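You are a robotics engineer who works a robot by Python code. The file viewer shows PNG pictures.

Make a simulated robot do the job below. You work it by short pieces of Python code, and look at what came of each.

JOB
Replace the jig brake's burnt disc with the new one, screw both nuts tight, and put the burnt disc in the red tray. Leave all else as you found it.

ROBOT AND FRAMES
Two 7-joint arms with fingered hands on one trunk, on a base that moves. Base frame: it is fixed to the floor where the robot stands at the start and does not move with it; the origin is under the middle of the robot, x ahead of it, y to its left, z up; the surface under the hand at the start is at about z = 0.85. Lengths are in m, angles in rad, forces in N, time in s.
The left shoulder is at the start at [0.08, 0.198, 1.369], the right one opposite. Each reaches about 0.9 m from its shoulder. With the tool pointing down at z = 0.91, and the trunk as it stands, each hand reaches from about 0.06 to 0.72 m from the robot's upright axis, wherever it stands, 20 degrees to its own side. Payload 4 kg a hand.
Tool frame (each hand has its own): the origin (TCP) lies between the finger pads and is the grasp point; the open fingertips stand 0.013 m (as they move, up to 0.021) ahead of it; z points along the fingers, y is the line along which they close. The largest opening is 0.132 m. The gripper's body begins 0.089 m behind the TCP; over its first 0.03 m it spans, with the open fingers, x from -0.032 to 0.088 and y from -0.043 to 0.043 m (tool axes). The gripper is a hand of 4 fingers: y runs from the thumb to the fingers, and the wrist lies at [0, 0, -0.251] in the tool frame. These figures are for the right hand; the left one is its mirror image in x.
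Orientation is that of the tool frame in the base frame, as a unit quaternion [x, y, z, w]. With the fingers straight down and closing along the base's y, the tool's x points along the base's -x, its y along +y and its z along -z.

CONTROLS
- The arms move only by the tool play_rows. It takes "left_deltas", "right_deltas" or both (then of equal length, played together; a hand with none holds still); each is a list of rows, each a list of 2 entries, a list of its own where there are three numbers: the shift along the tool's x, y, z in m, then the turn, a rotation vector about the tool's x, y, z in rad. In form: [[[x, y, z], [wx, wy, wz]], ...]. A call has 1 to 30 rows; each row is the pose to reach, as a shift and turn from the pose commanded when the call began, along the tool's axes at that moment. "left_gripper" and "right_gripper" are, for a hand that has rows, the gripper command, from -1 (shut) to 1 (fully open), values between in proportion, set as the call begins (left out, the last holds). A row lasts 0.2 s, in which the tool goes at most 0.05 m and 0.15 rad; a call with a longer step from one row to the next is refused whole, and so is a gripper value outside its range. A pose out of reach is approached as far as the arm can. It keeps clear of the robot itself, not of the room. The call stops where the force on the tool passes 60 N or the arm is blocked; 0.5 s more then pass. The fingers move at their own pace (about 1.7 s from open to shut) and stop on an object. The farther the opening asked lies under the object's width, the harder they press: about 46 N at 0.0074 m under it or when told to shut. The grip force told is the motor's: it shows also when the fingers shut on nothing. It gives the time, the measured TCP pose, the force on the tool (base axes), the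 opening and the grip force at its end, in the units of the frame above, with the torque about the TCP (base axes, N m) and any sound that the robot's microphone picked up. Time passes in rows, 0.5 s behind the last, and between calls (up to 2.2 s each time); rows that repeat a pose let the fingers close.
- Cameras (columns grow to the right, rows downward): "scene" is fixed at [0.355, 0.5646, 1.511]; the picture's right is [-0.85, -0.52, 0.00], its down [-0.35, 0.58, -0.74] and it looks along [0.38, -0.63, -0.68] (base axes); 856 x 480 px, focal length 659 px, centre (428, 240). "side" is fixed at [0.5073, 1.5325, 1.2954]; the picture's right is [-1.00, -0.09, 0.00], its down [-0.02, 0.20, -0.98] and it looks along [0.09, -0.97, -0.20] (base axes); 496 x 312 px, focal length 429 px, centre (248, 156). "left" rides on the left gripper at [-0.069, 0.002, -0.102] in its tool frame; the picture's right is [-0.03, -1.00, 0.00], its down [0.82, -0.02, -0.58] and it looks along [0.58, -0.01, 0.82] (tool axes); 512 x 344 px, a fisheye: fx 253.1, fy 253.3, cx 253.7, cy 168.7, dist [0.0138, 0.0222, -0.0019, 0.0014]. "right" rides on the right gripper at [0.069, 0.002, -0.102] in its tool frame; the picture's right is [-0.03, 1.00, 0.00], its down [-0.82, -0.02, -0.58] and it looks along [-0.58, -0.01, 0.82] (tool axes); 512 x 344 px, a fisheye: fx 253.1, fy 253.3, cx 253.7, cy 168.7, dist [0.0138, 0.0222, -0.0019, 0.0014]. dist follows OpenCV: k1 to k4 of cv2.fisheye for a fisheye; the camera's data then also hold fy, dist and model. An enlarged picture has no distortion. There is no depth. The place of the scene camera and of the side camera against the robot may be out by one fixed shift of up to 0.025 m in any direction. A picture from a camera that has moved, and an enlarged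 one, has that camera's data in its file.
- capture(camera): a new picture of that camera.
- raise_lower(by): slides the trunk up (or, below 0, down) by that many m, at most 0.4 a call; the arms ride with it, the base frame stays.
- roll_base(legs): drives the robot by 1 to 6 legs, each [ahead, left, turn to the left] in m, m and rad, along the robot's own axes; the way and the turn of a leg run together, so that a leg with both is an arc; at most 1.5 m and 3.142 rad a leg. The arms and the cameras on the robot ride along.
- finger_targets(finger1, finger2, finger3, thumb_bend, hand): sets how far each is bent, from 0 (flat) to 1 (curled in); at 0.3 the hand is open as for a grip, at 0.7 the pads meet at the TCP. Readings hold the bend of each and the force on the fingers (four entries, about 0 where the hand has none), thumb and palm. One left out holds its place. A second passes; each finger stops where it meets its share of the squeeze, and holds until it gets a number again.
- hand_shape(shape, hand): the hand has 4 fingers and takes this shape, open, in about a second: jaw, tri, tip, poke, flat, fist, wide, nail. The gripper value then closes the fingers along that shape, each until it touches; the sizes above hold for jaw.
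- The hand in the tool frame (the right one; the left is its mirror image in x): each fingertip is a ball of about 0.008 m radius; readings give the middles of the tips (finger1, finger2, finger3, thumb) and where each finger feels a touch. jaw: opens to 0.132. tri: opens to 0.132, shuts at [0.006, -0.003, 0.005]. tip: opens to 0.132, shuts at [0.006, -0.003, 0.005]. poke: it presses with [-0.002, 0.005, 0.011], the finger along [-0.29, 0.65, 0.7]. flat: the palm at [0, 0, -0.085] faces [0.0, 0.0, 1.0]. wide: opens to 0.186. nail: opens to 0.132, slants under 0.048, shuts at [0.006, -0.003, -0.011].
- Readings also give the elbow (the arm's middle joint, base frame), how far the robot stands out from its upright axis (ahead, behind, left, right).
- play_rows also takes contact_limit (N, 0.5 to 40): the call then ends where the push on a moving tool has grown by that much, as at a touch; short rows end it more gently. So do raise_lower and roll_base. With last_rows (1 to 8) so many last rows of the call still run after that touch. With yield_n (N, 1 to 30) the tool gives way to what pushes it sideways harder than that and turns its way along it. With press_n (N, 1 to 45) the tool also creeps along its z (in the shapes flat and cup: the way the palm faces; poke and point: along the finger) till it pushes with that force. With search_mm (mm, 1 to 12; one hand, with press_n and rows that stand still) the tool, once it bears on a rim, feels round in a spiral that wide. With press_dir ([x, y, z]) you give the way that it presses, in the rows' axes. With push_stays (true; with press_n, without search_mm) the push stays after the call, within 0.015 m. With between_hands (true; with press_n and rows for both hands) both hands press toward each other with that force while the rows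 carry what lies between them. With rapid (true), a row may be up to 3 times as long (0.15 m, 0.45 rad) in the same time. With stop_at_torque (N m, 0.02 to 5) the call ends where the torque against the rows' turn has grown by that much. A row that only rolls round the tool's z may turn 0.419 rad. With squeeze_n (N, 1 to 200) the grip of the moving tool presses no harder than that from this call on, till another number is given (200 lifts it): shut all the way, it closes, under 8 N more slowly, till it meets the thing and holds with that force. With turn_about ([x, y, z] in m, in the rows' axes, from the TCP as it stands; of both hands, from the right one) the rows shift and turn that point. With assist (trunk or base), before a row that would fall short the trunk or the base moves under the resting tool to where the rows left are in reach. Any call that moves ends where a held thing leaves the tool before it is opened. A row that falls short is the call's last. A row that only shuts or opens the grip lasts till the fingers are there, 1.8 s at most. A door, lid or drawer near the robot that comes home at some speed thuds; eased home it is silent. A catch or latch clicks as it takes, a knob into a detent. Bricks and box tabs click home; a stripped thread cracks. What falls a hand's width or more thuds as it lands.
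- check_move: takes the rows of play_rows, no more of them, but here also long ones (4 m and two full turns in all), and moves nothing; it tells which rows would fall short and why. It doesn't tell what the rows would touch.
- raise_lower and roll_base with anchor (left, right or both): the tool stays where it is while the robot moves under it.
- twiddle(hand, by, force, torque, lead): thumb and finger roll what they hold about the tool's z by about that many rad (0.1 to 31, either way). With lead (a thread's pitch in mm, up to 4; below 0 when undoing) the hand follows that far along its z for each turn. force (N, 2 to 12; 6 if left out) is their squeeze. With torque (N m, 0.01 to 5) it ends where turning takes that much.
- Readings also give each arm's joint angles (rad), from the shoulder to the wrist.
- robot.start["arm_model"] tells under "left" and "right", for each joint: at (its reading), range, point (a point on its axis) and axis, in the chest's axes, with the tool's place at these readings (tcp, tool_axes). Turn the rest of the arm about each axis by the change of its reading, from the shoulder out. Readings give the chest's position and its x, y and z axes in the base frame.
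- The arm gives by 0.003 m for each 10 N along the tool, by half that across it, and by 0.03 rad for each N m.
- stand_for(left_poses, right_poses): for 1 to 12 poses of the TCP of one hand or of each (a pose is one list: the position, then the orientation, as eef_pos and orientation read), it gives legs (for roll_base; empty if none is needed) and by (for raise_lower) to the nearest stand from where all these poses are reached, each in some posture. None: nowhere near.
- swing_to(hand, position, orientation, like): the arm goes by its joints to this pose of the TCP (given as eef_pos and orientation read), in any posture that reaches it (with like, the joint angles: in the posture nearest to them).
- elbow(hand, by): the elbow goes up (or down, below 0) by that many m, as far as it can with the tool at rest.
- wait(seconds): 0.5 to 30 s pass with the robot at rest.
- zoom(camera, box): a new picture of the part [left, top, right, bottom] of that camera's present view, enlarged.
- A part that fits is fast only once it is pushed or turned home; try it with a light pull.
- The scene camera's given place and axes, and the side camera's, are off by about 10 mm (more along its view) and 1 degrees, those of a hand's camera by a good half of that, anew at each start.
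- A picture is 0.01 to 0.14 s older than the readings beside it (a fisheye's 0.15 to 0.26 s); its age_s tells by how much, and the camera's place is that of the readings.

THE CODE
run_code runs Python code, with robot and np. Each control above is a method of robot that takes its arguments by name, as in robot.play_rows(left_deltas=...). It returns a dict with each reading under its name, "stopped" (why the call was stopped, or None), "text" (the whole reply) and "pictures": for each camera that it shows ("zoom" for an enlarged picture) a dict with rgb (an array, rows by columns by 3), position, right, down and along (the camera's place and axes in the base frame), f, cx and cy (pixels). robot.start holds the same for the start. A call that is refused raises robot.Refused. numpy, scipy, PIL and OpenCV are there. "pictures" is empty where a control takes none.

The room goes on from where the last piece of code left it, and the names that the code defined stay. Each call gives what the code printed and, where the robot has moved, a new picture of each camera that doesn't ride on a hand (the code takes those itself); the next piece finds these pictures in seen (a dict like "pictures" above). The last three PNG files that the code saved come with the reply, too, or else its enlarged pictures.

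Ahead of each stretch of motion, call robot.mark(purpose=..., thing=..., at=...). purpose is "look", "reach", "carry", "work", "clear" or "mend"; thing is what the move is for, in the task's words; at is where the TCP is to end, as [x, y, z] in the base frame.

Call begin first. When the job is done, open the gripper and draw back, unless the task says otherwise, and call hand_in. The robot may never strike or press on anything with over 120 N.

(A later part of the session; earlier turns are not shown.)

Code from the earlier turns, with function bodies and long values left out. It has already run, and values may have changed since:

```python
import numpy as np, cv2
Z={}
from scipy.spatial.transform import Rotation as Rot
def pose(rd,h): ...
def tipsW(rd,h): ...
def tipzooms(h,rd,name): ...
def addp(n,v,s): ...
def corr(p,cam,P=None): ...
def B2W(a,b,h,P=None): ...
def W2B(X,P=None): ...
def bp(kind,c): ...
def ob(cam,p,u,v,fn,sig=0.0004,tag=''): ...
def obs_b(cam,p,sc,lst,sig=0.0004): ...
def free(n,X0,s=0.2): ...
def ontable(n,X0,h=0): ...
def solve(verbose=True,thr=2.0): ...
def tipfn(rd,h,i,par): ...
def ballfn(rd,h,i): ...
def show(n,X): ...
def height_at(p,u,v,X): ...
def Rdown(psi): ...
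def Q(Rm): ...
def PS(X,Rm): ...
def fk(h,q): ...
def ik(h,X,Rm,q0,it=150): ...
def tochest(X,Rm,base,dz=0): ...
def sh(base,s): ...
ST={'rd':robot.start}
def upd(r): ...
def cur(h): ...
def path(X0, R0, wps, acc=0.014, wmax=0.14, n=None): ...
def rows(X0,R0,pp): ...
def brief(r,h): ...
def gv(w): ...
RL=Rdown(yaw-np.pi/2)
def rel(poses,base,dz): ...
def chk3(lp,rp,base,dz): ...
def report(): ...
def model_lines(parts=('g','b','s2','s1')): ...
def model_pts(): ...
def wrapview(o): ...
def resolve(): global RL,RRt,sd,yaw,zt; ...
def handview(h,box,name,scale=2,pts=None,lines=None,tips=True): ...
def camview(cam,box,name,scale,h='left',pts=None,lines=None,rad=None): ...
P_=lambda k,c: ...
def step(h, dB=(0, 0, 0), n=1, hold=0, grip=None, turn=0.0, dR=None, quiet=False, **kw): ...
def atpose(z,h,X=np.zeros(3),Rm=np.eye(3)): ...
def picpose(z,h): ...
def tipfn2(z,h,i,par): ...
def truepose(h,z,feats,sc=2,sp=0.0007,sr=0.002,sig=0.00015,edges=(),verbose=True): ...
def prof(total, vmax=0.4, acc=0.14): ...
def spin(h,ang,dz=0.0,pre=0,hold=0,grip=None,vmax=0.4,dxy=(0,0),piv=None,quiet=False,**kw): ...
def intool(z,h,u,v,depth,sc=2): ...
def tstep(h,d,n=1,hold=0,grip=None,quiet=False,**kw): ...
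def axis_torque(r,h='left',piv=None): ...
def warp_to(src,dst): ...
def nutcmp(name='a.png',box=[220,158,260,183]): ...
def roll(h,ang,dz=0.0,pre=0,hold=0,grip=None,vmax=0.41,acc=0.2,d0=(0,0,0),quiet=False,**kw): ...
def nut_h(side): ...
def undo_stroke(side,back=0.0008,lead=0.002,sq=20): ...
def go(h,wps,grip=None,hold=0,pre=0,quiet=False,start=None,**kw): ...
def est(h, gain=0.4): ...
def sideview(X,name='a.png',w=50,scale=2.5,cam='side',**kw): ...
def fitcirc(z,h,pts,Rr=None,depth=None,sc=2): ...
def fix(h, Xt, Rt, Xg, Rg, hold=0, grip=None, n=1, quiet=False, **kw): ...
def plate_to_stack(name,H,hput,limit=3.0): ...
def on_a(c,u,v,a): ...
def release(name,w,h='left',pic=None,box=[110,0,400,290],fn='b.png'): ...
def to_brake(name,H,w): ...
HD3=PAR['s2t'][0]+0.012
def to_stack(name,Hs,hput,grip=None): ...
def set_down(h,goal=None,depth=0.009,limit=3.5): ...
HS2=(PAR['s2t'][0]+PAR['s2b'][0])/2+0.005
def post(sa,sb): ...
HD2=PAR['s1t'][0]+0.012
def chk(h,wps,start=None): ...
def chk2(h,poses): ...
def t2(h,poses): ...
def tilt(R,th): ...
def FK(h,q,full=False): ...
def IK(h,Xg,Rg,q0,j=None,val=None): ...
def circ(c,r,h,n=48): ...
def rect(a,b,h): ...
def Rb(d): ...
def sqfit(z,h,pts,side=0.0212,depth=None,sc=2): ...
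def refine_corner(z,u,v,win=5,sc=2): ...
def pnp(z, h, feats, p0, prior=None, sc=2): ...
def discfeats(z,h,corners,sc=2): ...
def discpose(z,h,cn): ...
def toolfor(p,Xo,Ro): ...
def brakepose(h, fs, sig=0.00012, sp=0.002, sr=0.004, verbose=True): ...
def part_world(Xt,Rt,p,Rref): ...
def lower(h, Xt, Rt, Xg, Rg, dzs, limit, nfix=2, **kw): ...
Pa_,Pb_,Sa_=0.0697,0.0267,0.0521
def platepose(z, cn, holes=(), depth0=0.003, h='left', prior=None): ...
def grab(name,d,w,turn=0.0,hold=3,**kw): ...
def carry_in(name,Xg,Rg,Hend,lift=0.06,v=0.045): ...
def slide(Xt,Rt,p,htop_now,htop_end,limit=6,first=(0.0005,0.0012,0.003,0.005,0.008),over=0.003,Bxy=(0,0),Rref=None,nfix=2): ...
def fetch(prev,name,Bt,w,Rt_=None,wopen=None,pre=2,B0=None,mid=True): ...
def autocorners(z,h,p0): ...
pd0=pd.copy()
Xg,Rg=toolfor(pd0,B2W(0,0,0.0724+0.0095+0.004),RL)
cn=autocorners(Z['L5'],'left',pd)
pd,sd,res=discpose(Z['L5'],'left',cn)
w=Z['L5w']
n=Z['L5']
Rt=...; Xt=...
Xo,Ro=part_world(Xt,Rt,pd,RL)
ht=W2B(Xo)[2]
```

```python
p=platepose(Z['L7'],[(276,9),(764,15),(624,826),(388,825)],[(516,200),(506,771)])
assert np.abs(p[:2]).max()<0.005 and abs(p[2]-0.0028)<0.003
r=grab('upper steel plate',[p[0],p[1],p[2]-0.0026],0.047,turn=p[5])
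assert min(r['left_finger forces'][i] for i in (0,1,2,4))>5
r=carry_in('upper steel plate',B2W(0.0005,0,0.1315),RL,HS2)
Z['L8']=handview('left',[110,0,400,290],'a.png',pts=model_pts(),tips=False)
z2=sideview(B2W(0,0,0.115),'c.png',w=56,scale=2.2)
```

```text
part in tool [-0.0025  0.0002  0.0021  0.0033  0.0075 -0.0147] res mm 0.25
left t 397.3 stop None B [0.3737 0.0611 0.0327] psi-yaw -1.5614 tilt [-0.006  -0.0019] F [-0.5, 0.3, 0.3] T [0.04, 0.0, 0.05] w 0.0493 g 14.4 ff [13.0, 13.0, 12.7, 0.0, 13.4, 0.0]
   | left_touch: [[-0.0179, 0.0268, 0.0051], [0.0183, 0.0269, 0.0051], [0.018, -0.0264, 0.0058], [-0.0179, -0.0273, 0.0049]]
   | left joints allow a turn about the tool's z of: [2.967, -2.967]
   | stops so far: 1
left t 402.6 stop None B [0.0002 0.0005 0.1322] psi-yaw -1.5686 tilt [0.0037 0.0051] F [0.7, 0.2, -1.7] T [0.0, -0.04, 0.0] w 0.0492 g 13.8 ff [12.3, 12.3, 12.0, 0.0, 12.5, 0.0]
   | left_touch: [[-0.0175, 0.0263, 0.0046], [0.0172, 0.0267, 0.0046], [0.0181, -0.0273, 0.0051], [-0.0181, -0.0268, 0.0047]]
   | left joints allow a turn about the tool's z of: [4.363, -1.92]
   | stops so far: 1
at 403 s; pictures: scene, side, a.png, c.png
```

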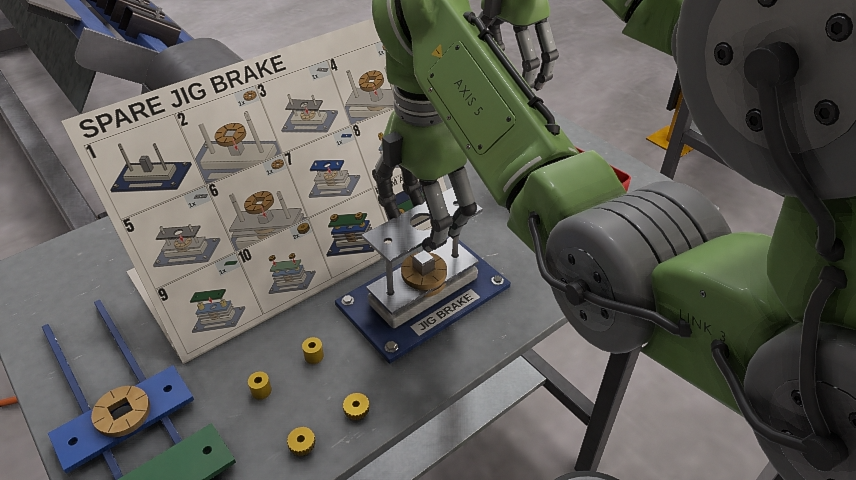

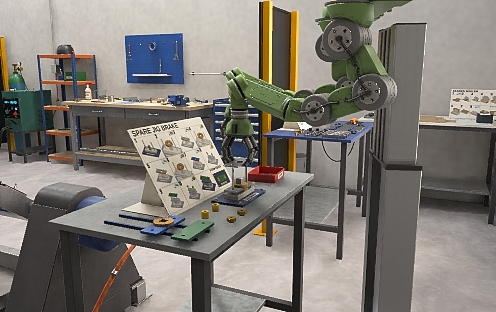

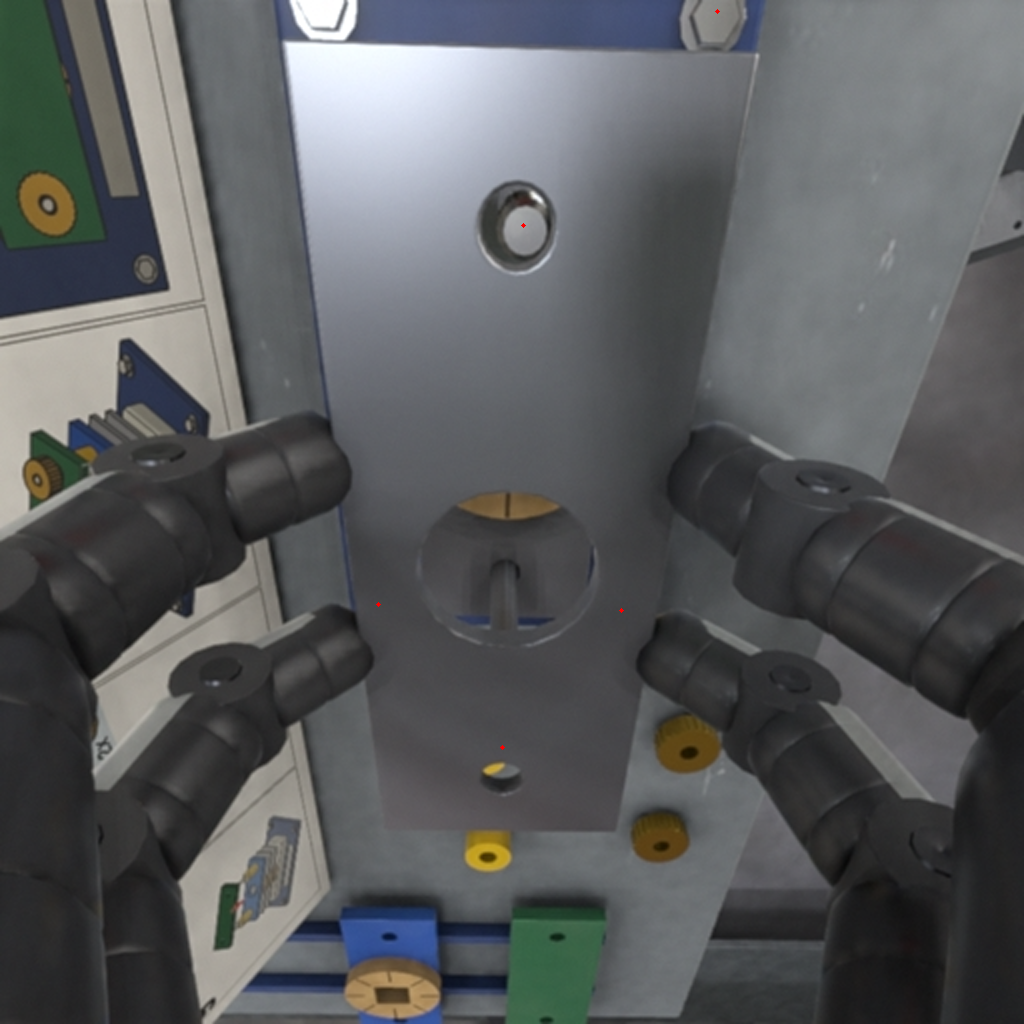

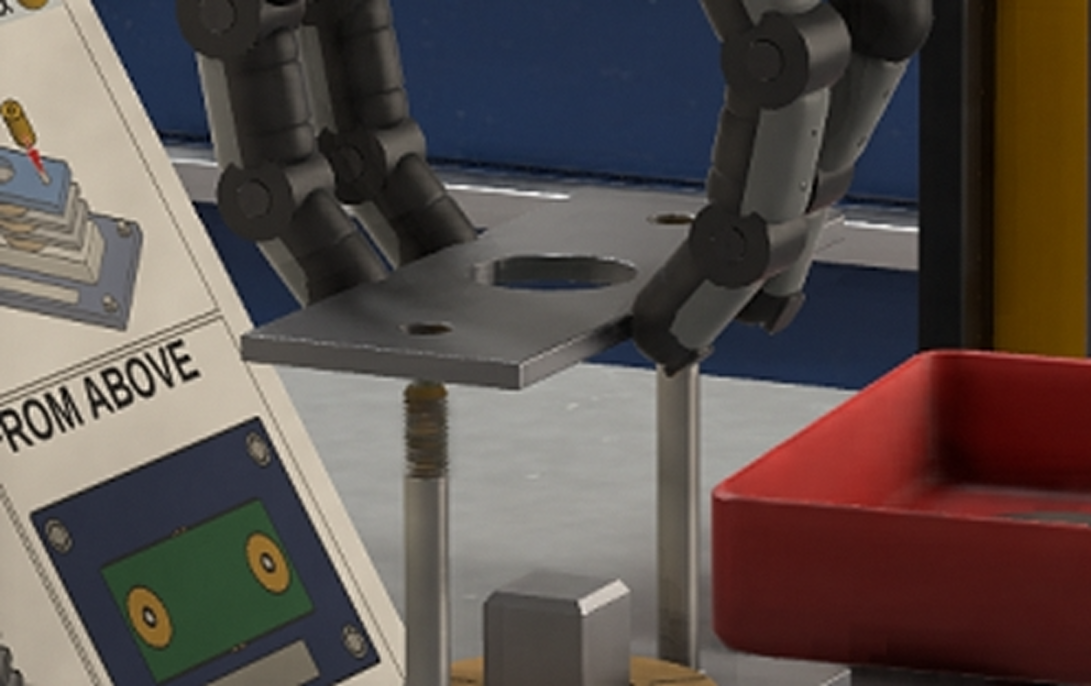

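```python
w=Z['L8']
p=platepose(w,[(284,41),(758,54),(616,832),(385,828)],[(516,227),(501,778)])
Xt,Rt=brakepose('left',[(w,P_('stud','R'),524,231),(w,P_('bolt','NR'),715,12),(w,B2W(Sa_,0,0.0431),504,571)],sp=0.001,sr=0.002)
Xo,Ro=part_world(Xt,Rt,p,RL); ht=W2B(Xo)[2]
assert np.abs(W2B(Xo)[:2]).max()<0.003 and ht>0.126
r=slide(Xt,Rt,p,ht,0.0571)
z2=sideview(B2W(0,0,0.065),'c.png',w=56,scale=2.2,lines=model_lines(('s2',))[:1])
```

```text
part in tool [ 0.0005  0.0007  0.0028  0.0102  0.0035 -0.0042] res mm 0.12
corr [-0.8115 -1.8882 -0.2219 -0.1827  3.1773 -2.7082] res mm [0.08 0.12 0.06]
part B [-0.0014  0.001   0.1292] rot err (tool axes) [ 0.0113  0.0084 -0.0037]
left t 405.1 stop stopped in row 10 (left hand): the force on the tool changed by as much as was asked; the commanded pose now lies on the row's line, as far along as the tool got B [0.0012 0.001  0.1123] psi-yaw -1.5686 tilt [ 0.0125 -0.0107] F [0.1, -1.8, -1.1] T [-0.03, 0.0, 0.0] w 0.0492 g 13.9 ff [12.2, 12.6, 11.9, 0.0, 12.9, 0.1]
   | left_touch: [[-0.0183, 0.0275, 0.0047], [0.018, 0.0269, 0.005], [0.0178, -0.0268, 0.0056], [-0.0187, -0.0269, 0.0048]]
   | left joints allow a turn about the tool's z of: [4.363, -1.92]
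   | stops so far: 1
   | stopped in row 10 (left hand): the force on the tool changed by as much as was asked; the commanded pose now lies on the row's line, as far along as the tool got
at 405 s; pictures: scene, side, c.png
```

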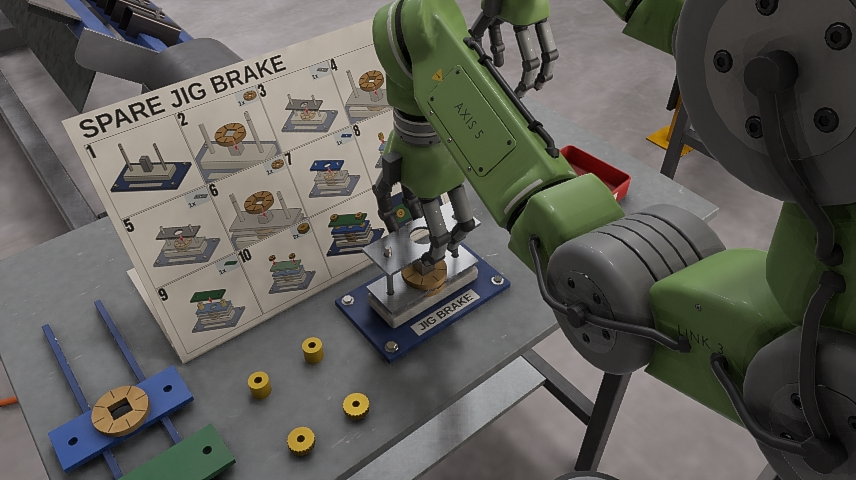

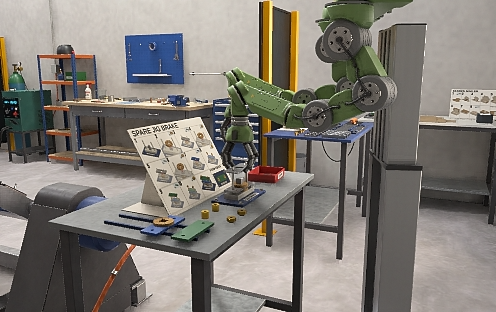

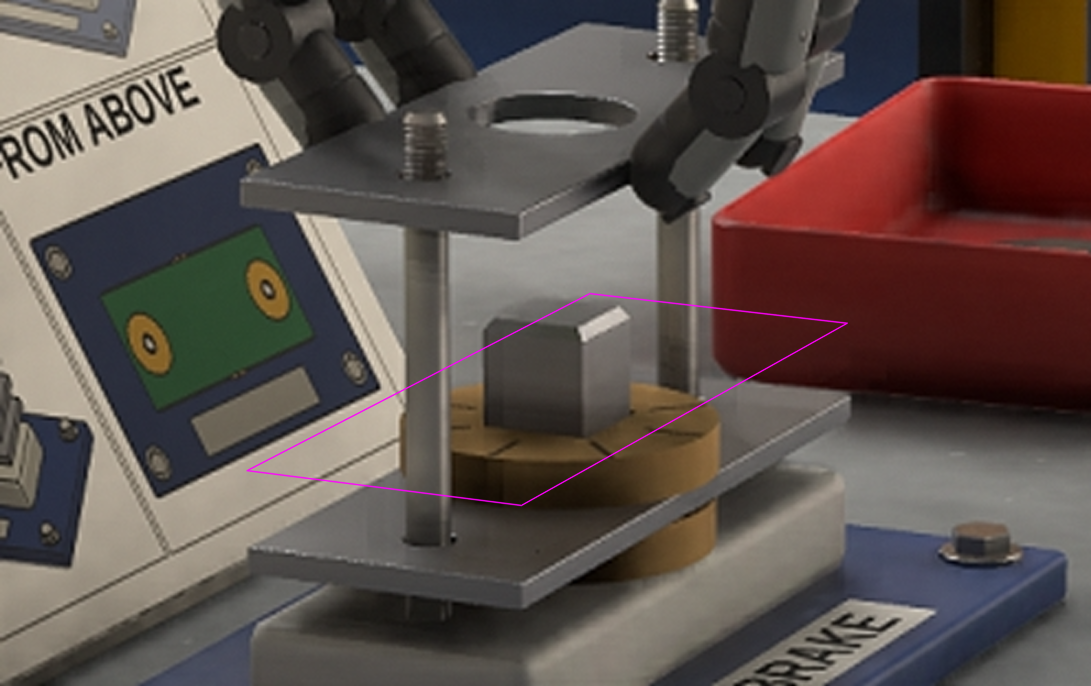

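```python
Z['L9']=handview('left',[110,0,400,290],'a.png',pts=model_pts(),tips=False)
Z['L9n']=handview('left',[220,25,290,95],'b.png',pts=[],tips=False)
Z['L9f']=handview('left',[225,200,275,250],'c.png',pts=[],tips=False)
```

```text
at 405 s; pictures: a.png, b.png, c.png
```

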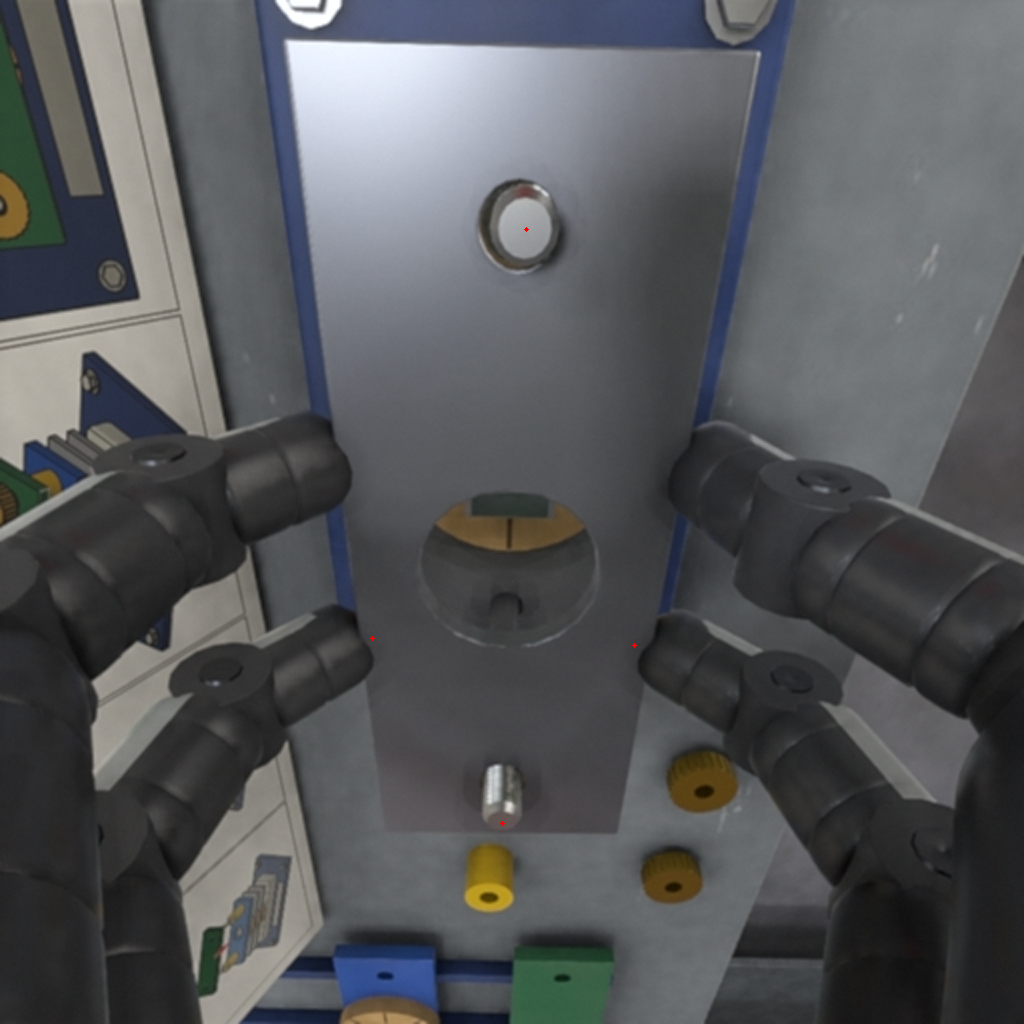

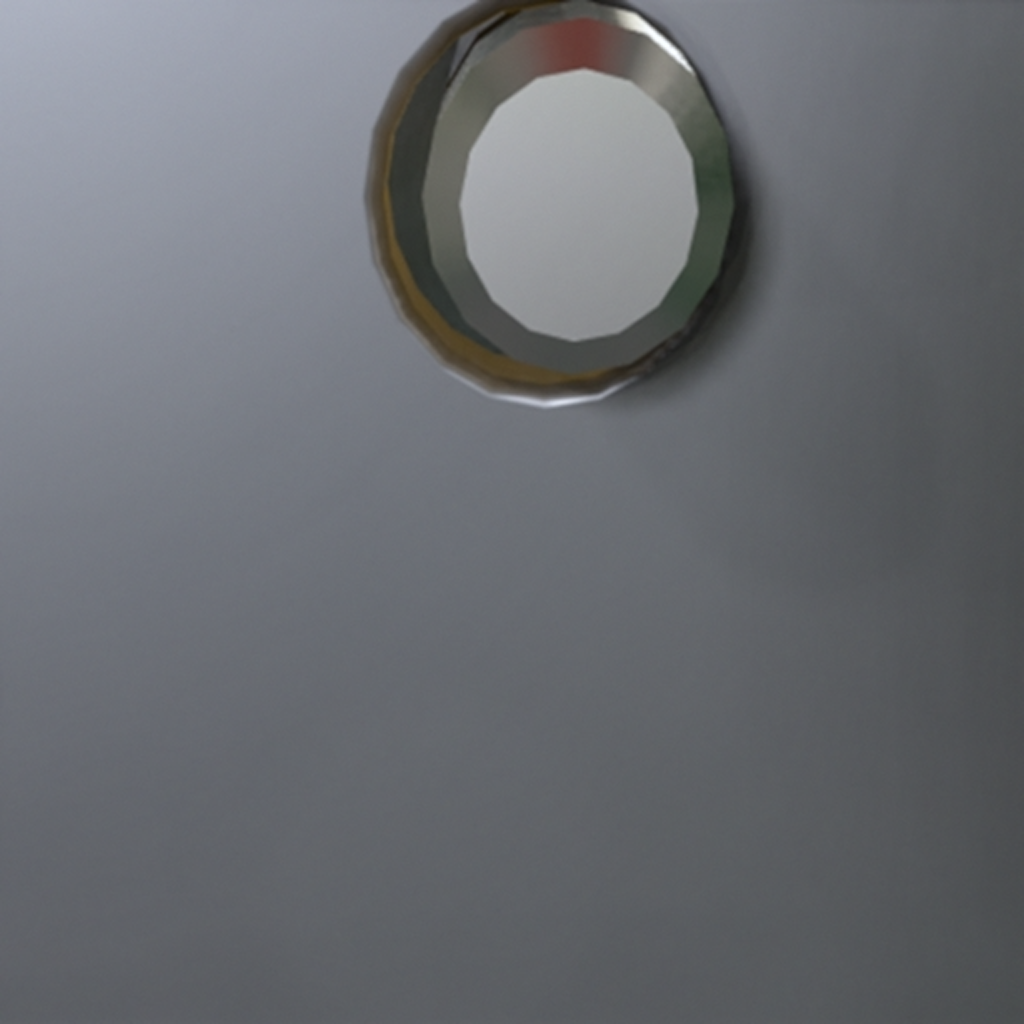

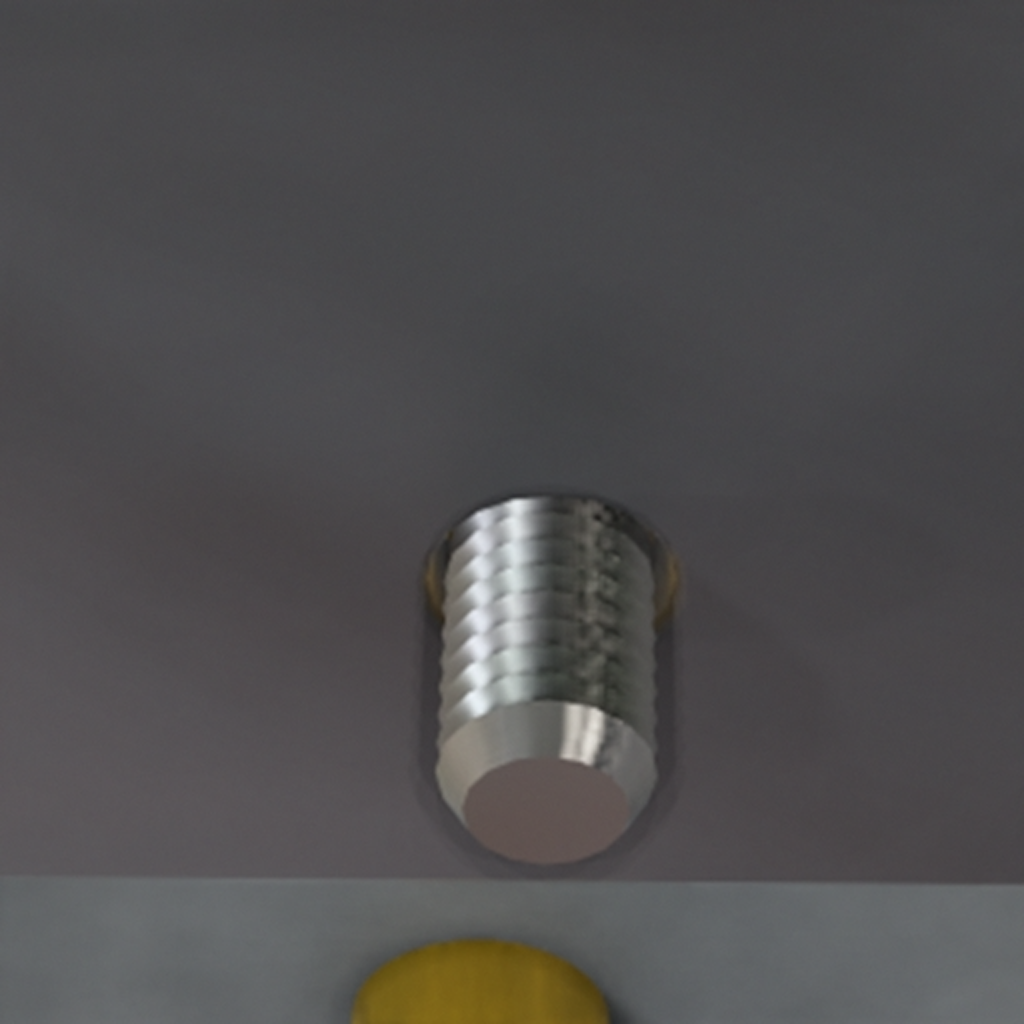

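```python
w=Z['L9']
p=platepose(w,[(286,40),(760,53),(618,833),(386,829)],[(518,227),(502,779)])
Xt,Rt=brakepose('left',[(w,P_('stud','R'),526,229),(w,P_('stud','L'),502,818),(w,B2W(Sa_,0,0.0431),505,604)],sp=0.001,sr=0.002)
Xo,Ro=part_world(Xt,Rt,p,RL); ht=W2B(Xo)[2]
r=slide(Xt,Rt,p,ht,0.0571,first=(0.0005,0.002,0.005),Bxy=(-0.0003,0),limit=7)
z2=sideview(B2W(0,0,0.065),'c.png',w=56,scale=2.2,lines=model_lines(('s2',))[:1])
```

```text
part in tool [ 0.0004  0.0004  0.0026  0.0107  0.0059 -0.0048] res mm 0.18
corr [-1.4287 -0.4924 -0.0726 -0.5682  2.1742  1.4582] res mm [0.04 0.06 0.11]
part B [0.0006 0.0003 0.1096] rot err (tool axes) [-0.0028 -0.0013 -0.0084]
left t 406.4 stop stopped in row 4 (left hand): the force on the tool changed by as much as was asked; the commanded pose now lies on the row's line, as far along as the tool got B [-0.0009  0.0003  0.1102] psi-yaw -1.5786 tilt [ 0.0085 -0.0087] F [0.1, 0.3, -2.5] T [-0.03, -0.04, 0.0] w 0.049 g 13.6 ff [12.1, 12.2, 11.6, 0.0, 12.8, 0.0]
   | left_touch: [[-0.0177, 0.0267, 0.0051], [0.0175, 0.0275, 0.005], [0.0183, -0.027, 0.0053], [-0.0182, -0.0273, 0.0052]]
   | left joints allow a turn about the tool's z of: [4.363, -1.92]
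   | stops so far: 1
   | stopped in row 4 (left hand): the force on the tool changed by as much as was asked; the commanded pose now lies on the row's line, as far along as the tool got
at 406 s; pictures: scene, side, c.png
```

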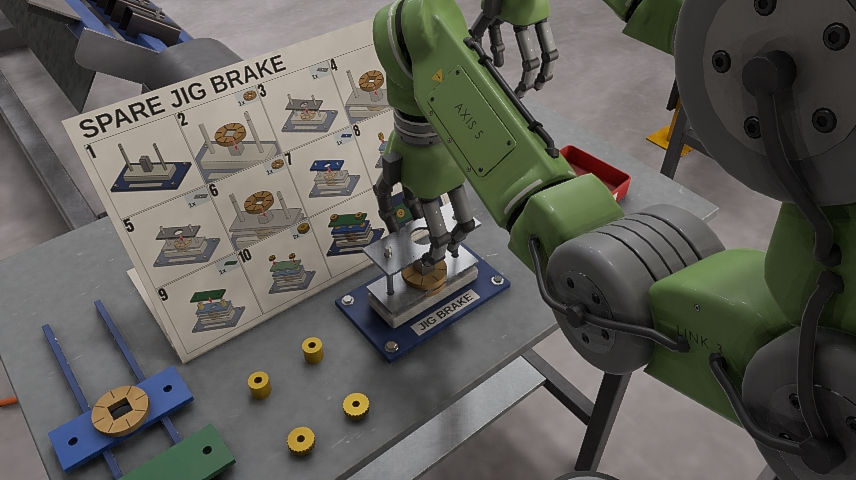

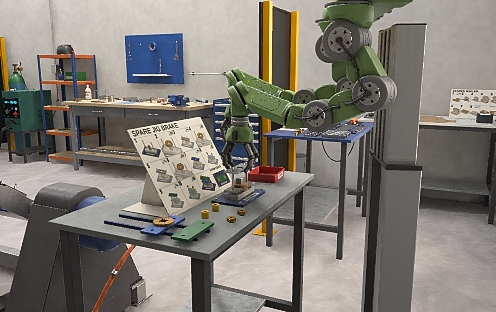

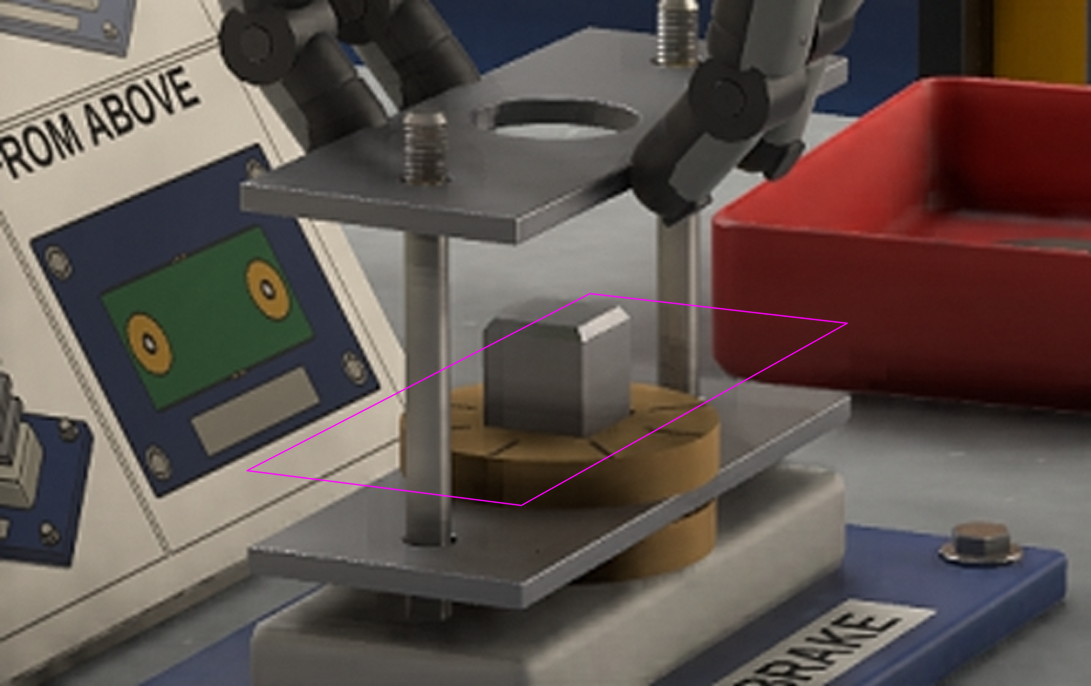

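```python
Z['L10']=handview('left',[110,0,400,290],'a.png',pts=model_pts(),tips=False)
Z['L10n']=handview('left',[232,12,282,62],'b.png',pts=[],tips=False)
Z['L10f']=handview('left',[225,200,275,250],'c.png',pts=[],tips=False)
print(ST['rd']['left_mean force'])
```

```text
[0.01, 0.11, -2.57]
at 406 s; pictures: a.png, b.png, c.png
```

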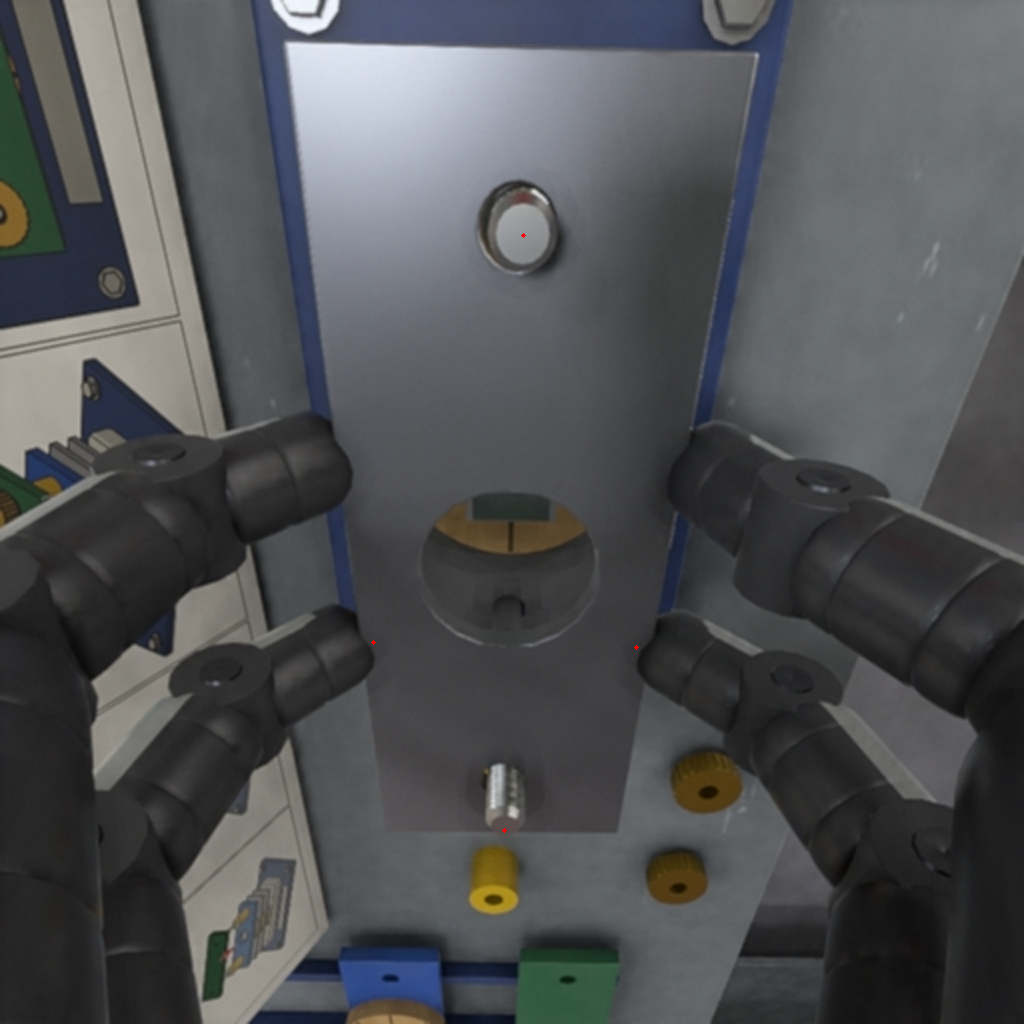

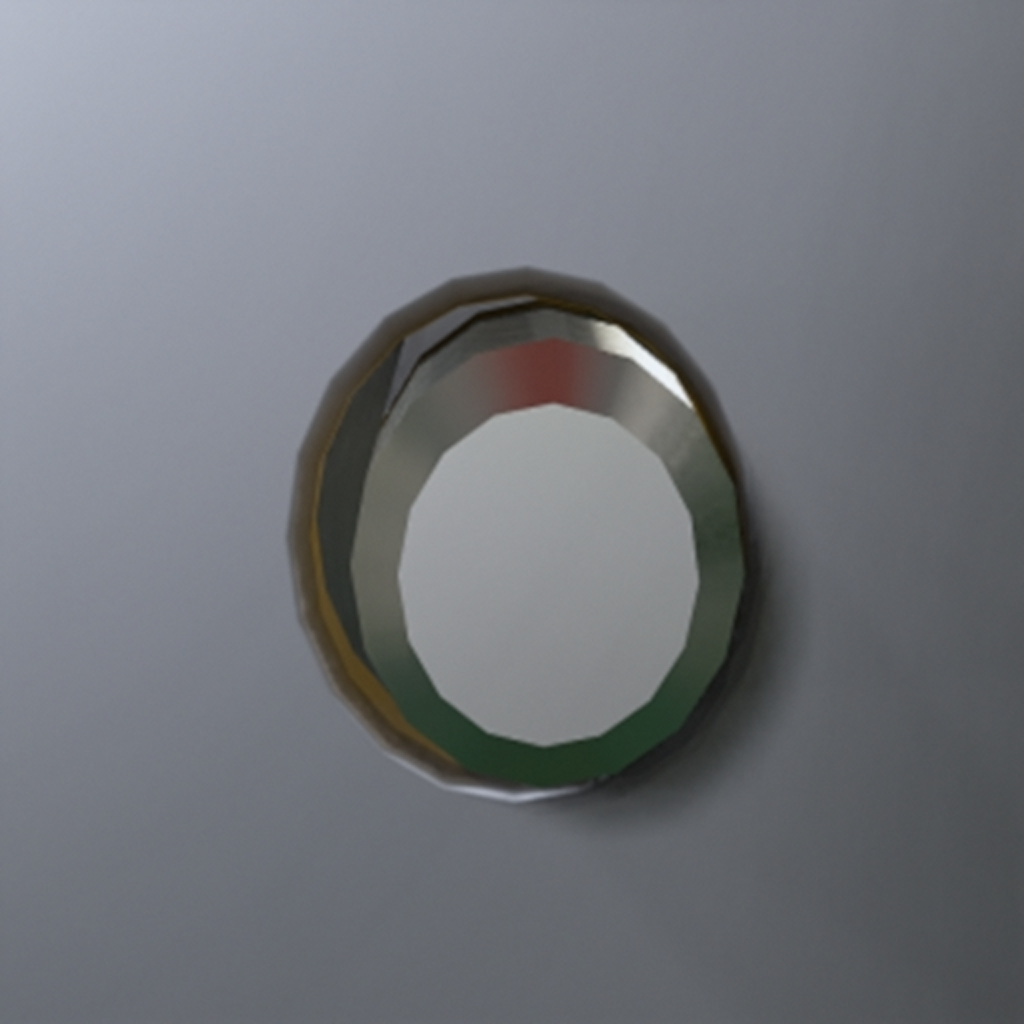

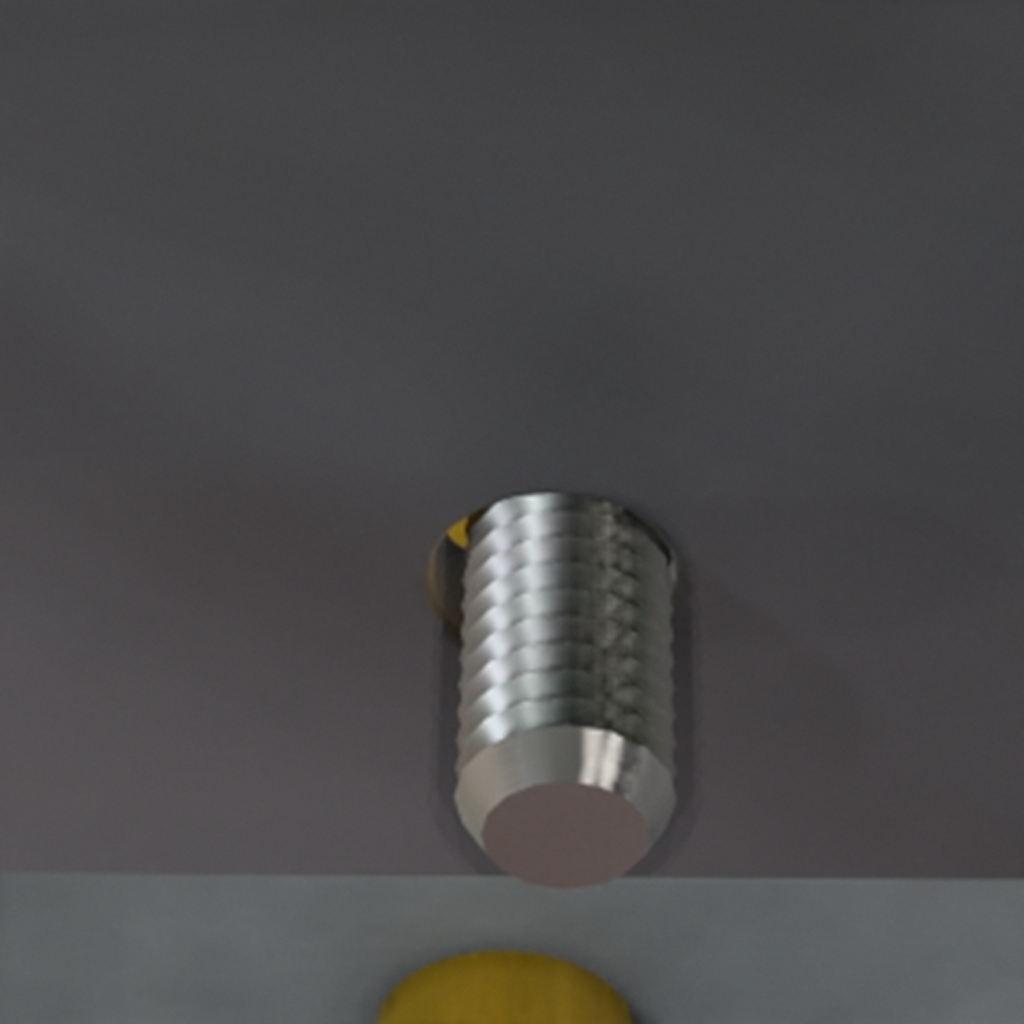

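```python
X0,R0=cur('left'); up=R0.T@np.array([0,0,1.0])
p=platepose(Z['L10'],[(286,41),(759,53),(618,832),(386,829)],[(517,228),(502,778)])
def offs(z,hole,top,dplate,hgt):
    H=intool(z,'left',*hole,dplate); T=intool(z,'left',*top,dplate-hgt); S=T-up*hgt; return H,S,(S-H)[:2]*1000
for hg in (0.0115,0.0125):
    print(offs(Z['L10n'],(519,534),(548,574),p[2]+0.0521*p[4],hg),offs(Z['L10f'],(553,578),(566,835),p[2]-0.0521*p[4],hg))
print(atpose(Z['L10n'],'left')['position'])
```

```text
part in tool [ 0.0004  0.0004  0.0028  0.0067  0.0055 -0.0054] res mm 0.18
(array([-0.0517,  0.0008,  0.0031]), array([-0.0521,  0.0003,  0.0031]), array([-0.3894, -0.4805])) (array([0.0526, 0.0002, 0.0025]), array([ 0.0531, -0.0003,  0.0025]), array([ 0.4443, -0.5894]))
(array([-0.0517,  0.0008,  0.0031]), array([-0.0522,  0.0003,  0.0031]), array([-0.4909, -0.4625])) (array([0.0526, 0.0002, 0.0025]), array([ 0.0518, -0.0003,  0.0025]), array([-0.8669, -0.5635]))
[-0.0615  0.003  -0.096 ]
at 406 s; pictures: none, as the robot has not moved
```

```python
def lower2(dxy,D,limit=7,first=(0,0.0005,0.002,0.0035,0.006),over=0.003,turn=0.0):
    X0,R0=cur('left'); Xg=X0+B2W(dxy[0],dxy[1],0)-B2W(0,0,0); Rg=R0@Rot.from_rotvec([0,0,turn]).as_matrix()
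    n=max(1,int(np.ceil((D-0.004-first[-1])/0.005)))
    dzs=list(first)+list(np.linspace(first[-1],D-0.004,n+1)[1:])+list(np.arange(D-0.002,D+over+1e-6,0.0015))
    return lower('left',X0,R0,Xg,Rg,dzs,limit,nfix=1)
r=lower2((-0.0004,-0.0006),0.1083-0.0571)
z2=sideview(B2W(0,0,0.065),'c.png',w=56,scale=2.2,lines=model_lines(('s2',))[:1])
```

```text
left t 410.4 stop None B [-0.0001  0.0008  0.0596] psi-yaw -1.5786 tilt [ 0.0085 -0.0087] F [-0.1, 0.1, 2.2] T [0.03, 0.12, 0.01] w 0.0491 g 14.2 ff [12.4, 12.4, 12.1, 0.1, 12.9, 0.1]
   | left_touch: [[-0.0175, 0.0273, 0.0047], [0.0185, 0.0265, 0.0049], [0.0178, -0.0266, 0.0038], [-0.0184, -0.0268, 0.0041]]
   | left joints allow a turn about the tool's z of: [4.189, -2.094]
   | stops so far: 1
at 410 s; pictures: scene, side, c.png
```

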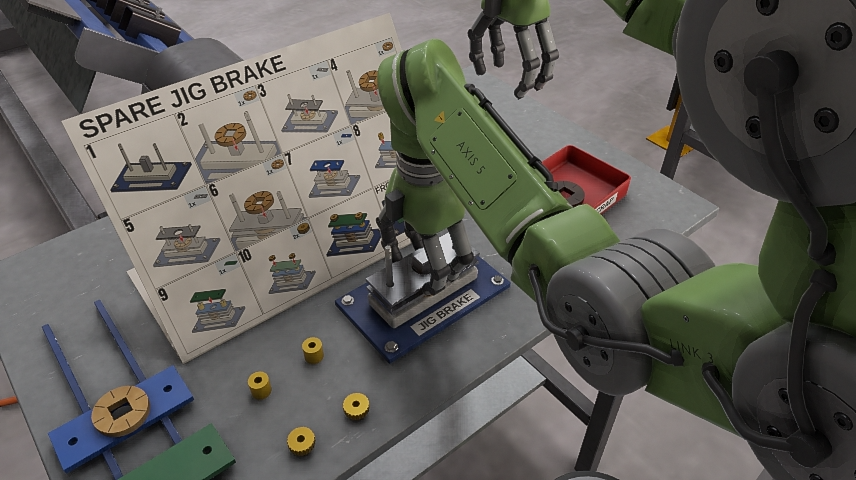

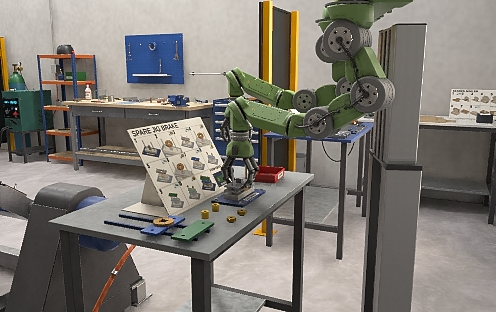

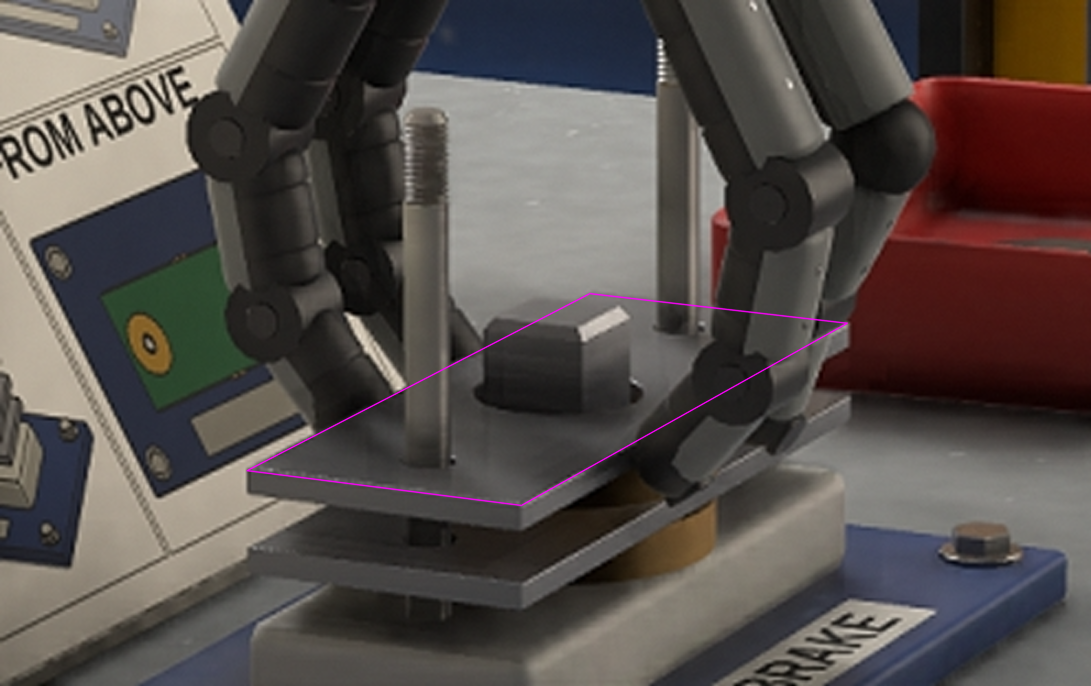

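```python
r=fetch('upper steel plate','top disc',(0.3735,0.0615,0.0305),0.067)
Z['L11']=handview('left',[185,75,325,215],'a.png',pts=[])
```

```text
left t 417.7 stop None B [0.3717 0.0612 0.0302] psi-yaw -1.5686 tilt [0.0016 0.0012] F [0.1, 0.4, -0.8] T [-0.01, -0.01, -0.01] w 0.0661 g 0.1 ff [0.0, 0.1, 0.1, 0.1, 0.0, 0.0]
   | left joints allow a turn about the tool's z of: [2.967, -3.142]
   | stops so far: 1
at 418 s; pictures: scene, side, a.png
```

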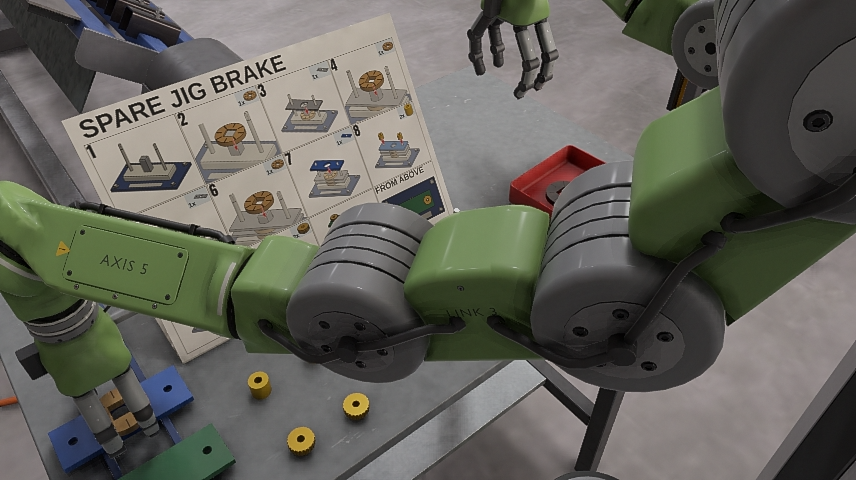

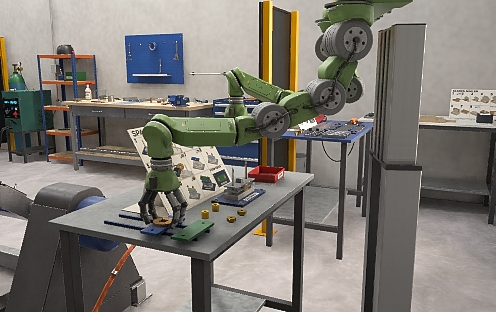

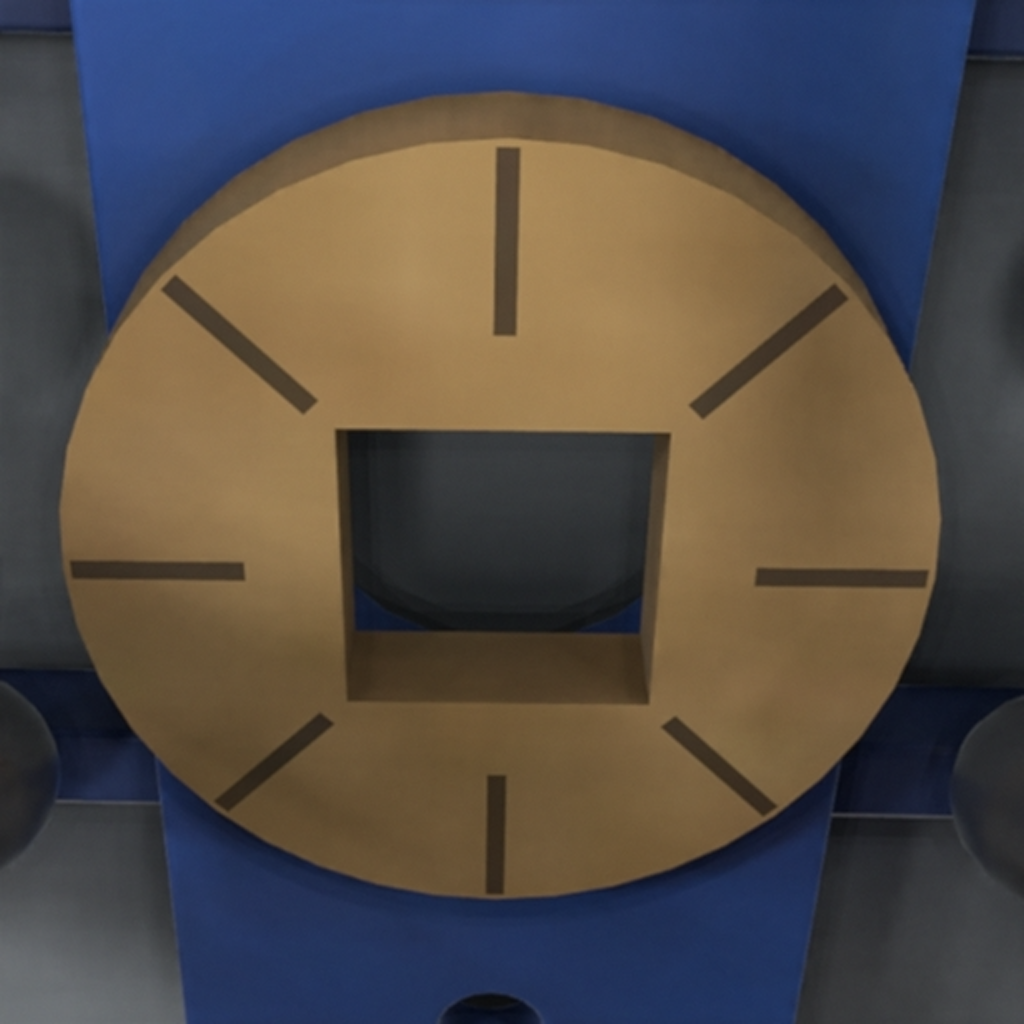

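```python
cn=[(335,429),(671,433),(649,704),(348,700)]
pd,sd,res=discpose(Z['L11'],'left',cn); print(pd,res)
assert np.abs(pd[:2]).max()<0.004 and abs(pd[2]-0.0025)<0.003
r=grab('top disc',[pd[0]-0.0002,pd[1],pd[2]-0.0026],0.040,turn=pd[5])
assert min(r['left_finger forces'][i] for i in (0,1,2,4))>4
Z['L12']=handview('left',[185,75,325,215],'b.png',pts=[])
cn=autocorners(Z['L12'],'left',np.array([0.0003,0,0.0025,0,0,0])); pd,sd,res=discpose(Z['L12'],'left',cn); print(pd,res)
assert pd[2]<0.0038 and res<0.08
pd0=pd.copy(); pd0[3:5]*=0.4
Xg,Rg=toolfor(pd0,B2W(0,0,0.0724+0.0095+0.0055),RL)
r=carry_in('top disc',Xg,Rg,HD3)
Z['L13']=handview('left',[185,75,325,215],'a.png',pts=[post(i,j) for i in (-1,1) for j in (-1,1)],tips=False)
Z['L13w']=handview('left',[110,0,400,290],'c.png',pts=model_pts(),tips=False)
cn=autocorners(Z['L13'],'left',pd); print(np.round(cn)); pd,sd,res=discpose(Z['L13'],'left',cn); print(pd,res)
```

```text
[-0.001   0.0011  0.0025 -0.0012 -0.0017 -0.0095] 0.019036275287959148
left t 419.0 stop None B [0.3713 0.0632 0.0292] psi-yaw -1.5586 tilt [-0.0023  0.0033] F [-0.9, -0.4, 0.9] T [0.02, 0.03, 0.05] w 0.044 g 13.6 ff [10.0, 10.1, 10.1, 0.1, 9.6, 0.0]
   | left_touch: [[-0.0157, 0.0243, 0.0049], [0.0164, 0.024, 0.0044], [0.0161, -0.024, 0.0048], [-0.0155, -0.0242, 0.0048]]
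   | left joints allow a turn about the tool's z of: [3.142, -2.967]
   | stops so far: 1
[ 0.0007  0.0001  0.0018 -0.012   0.0003 -0.0006] 0.022242024167680452
left t 425.0 stop None B [ 0.0017 -0.003   0.0899] psi-yaw -1.5686 tilt [-0.0016 -0.0012] F [0.4, -0.3, 0.0] T [-0.01, -0.04, -0.01] w 0.0423 g 15.0 ff [14.1, 15.1, 13.9, 0.0, 14.5, 0.1]
   | left_touch: [[-0.0164, 0.0246, 0.005], [0.0161, 0.0236, 0.0048], [0.0155, -0.0234, 0.0032], [-0.0158, -0.0235, 0.0042]]
   | left joints allow a turn about the tool's z of: [4.363, -2.094]
   | stops so far: 1
[[349. 455.]
 [682. 461.]
 [660. 731.]
 [358. 722.]]
[ 0.0006  0.0003  0.0021 -0.0049 -0.0045  0.0008] 0.01896717569805327
at 425 s; pictures: scene, side, b.png, a.png, c.png
```

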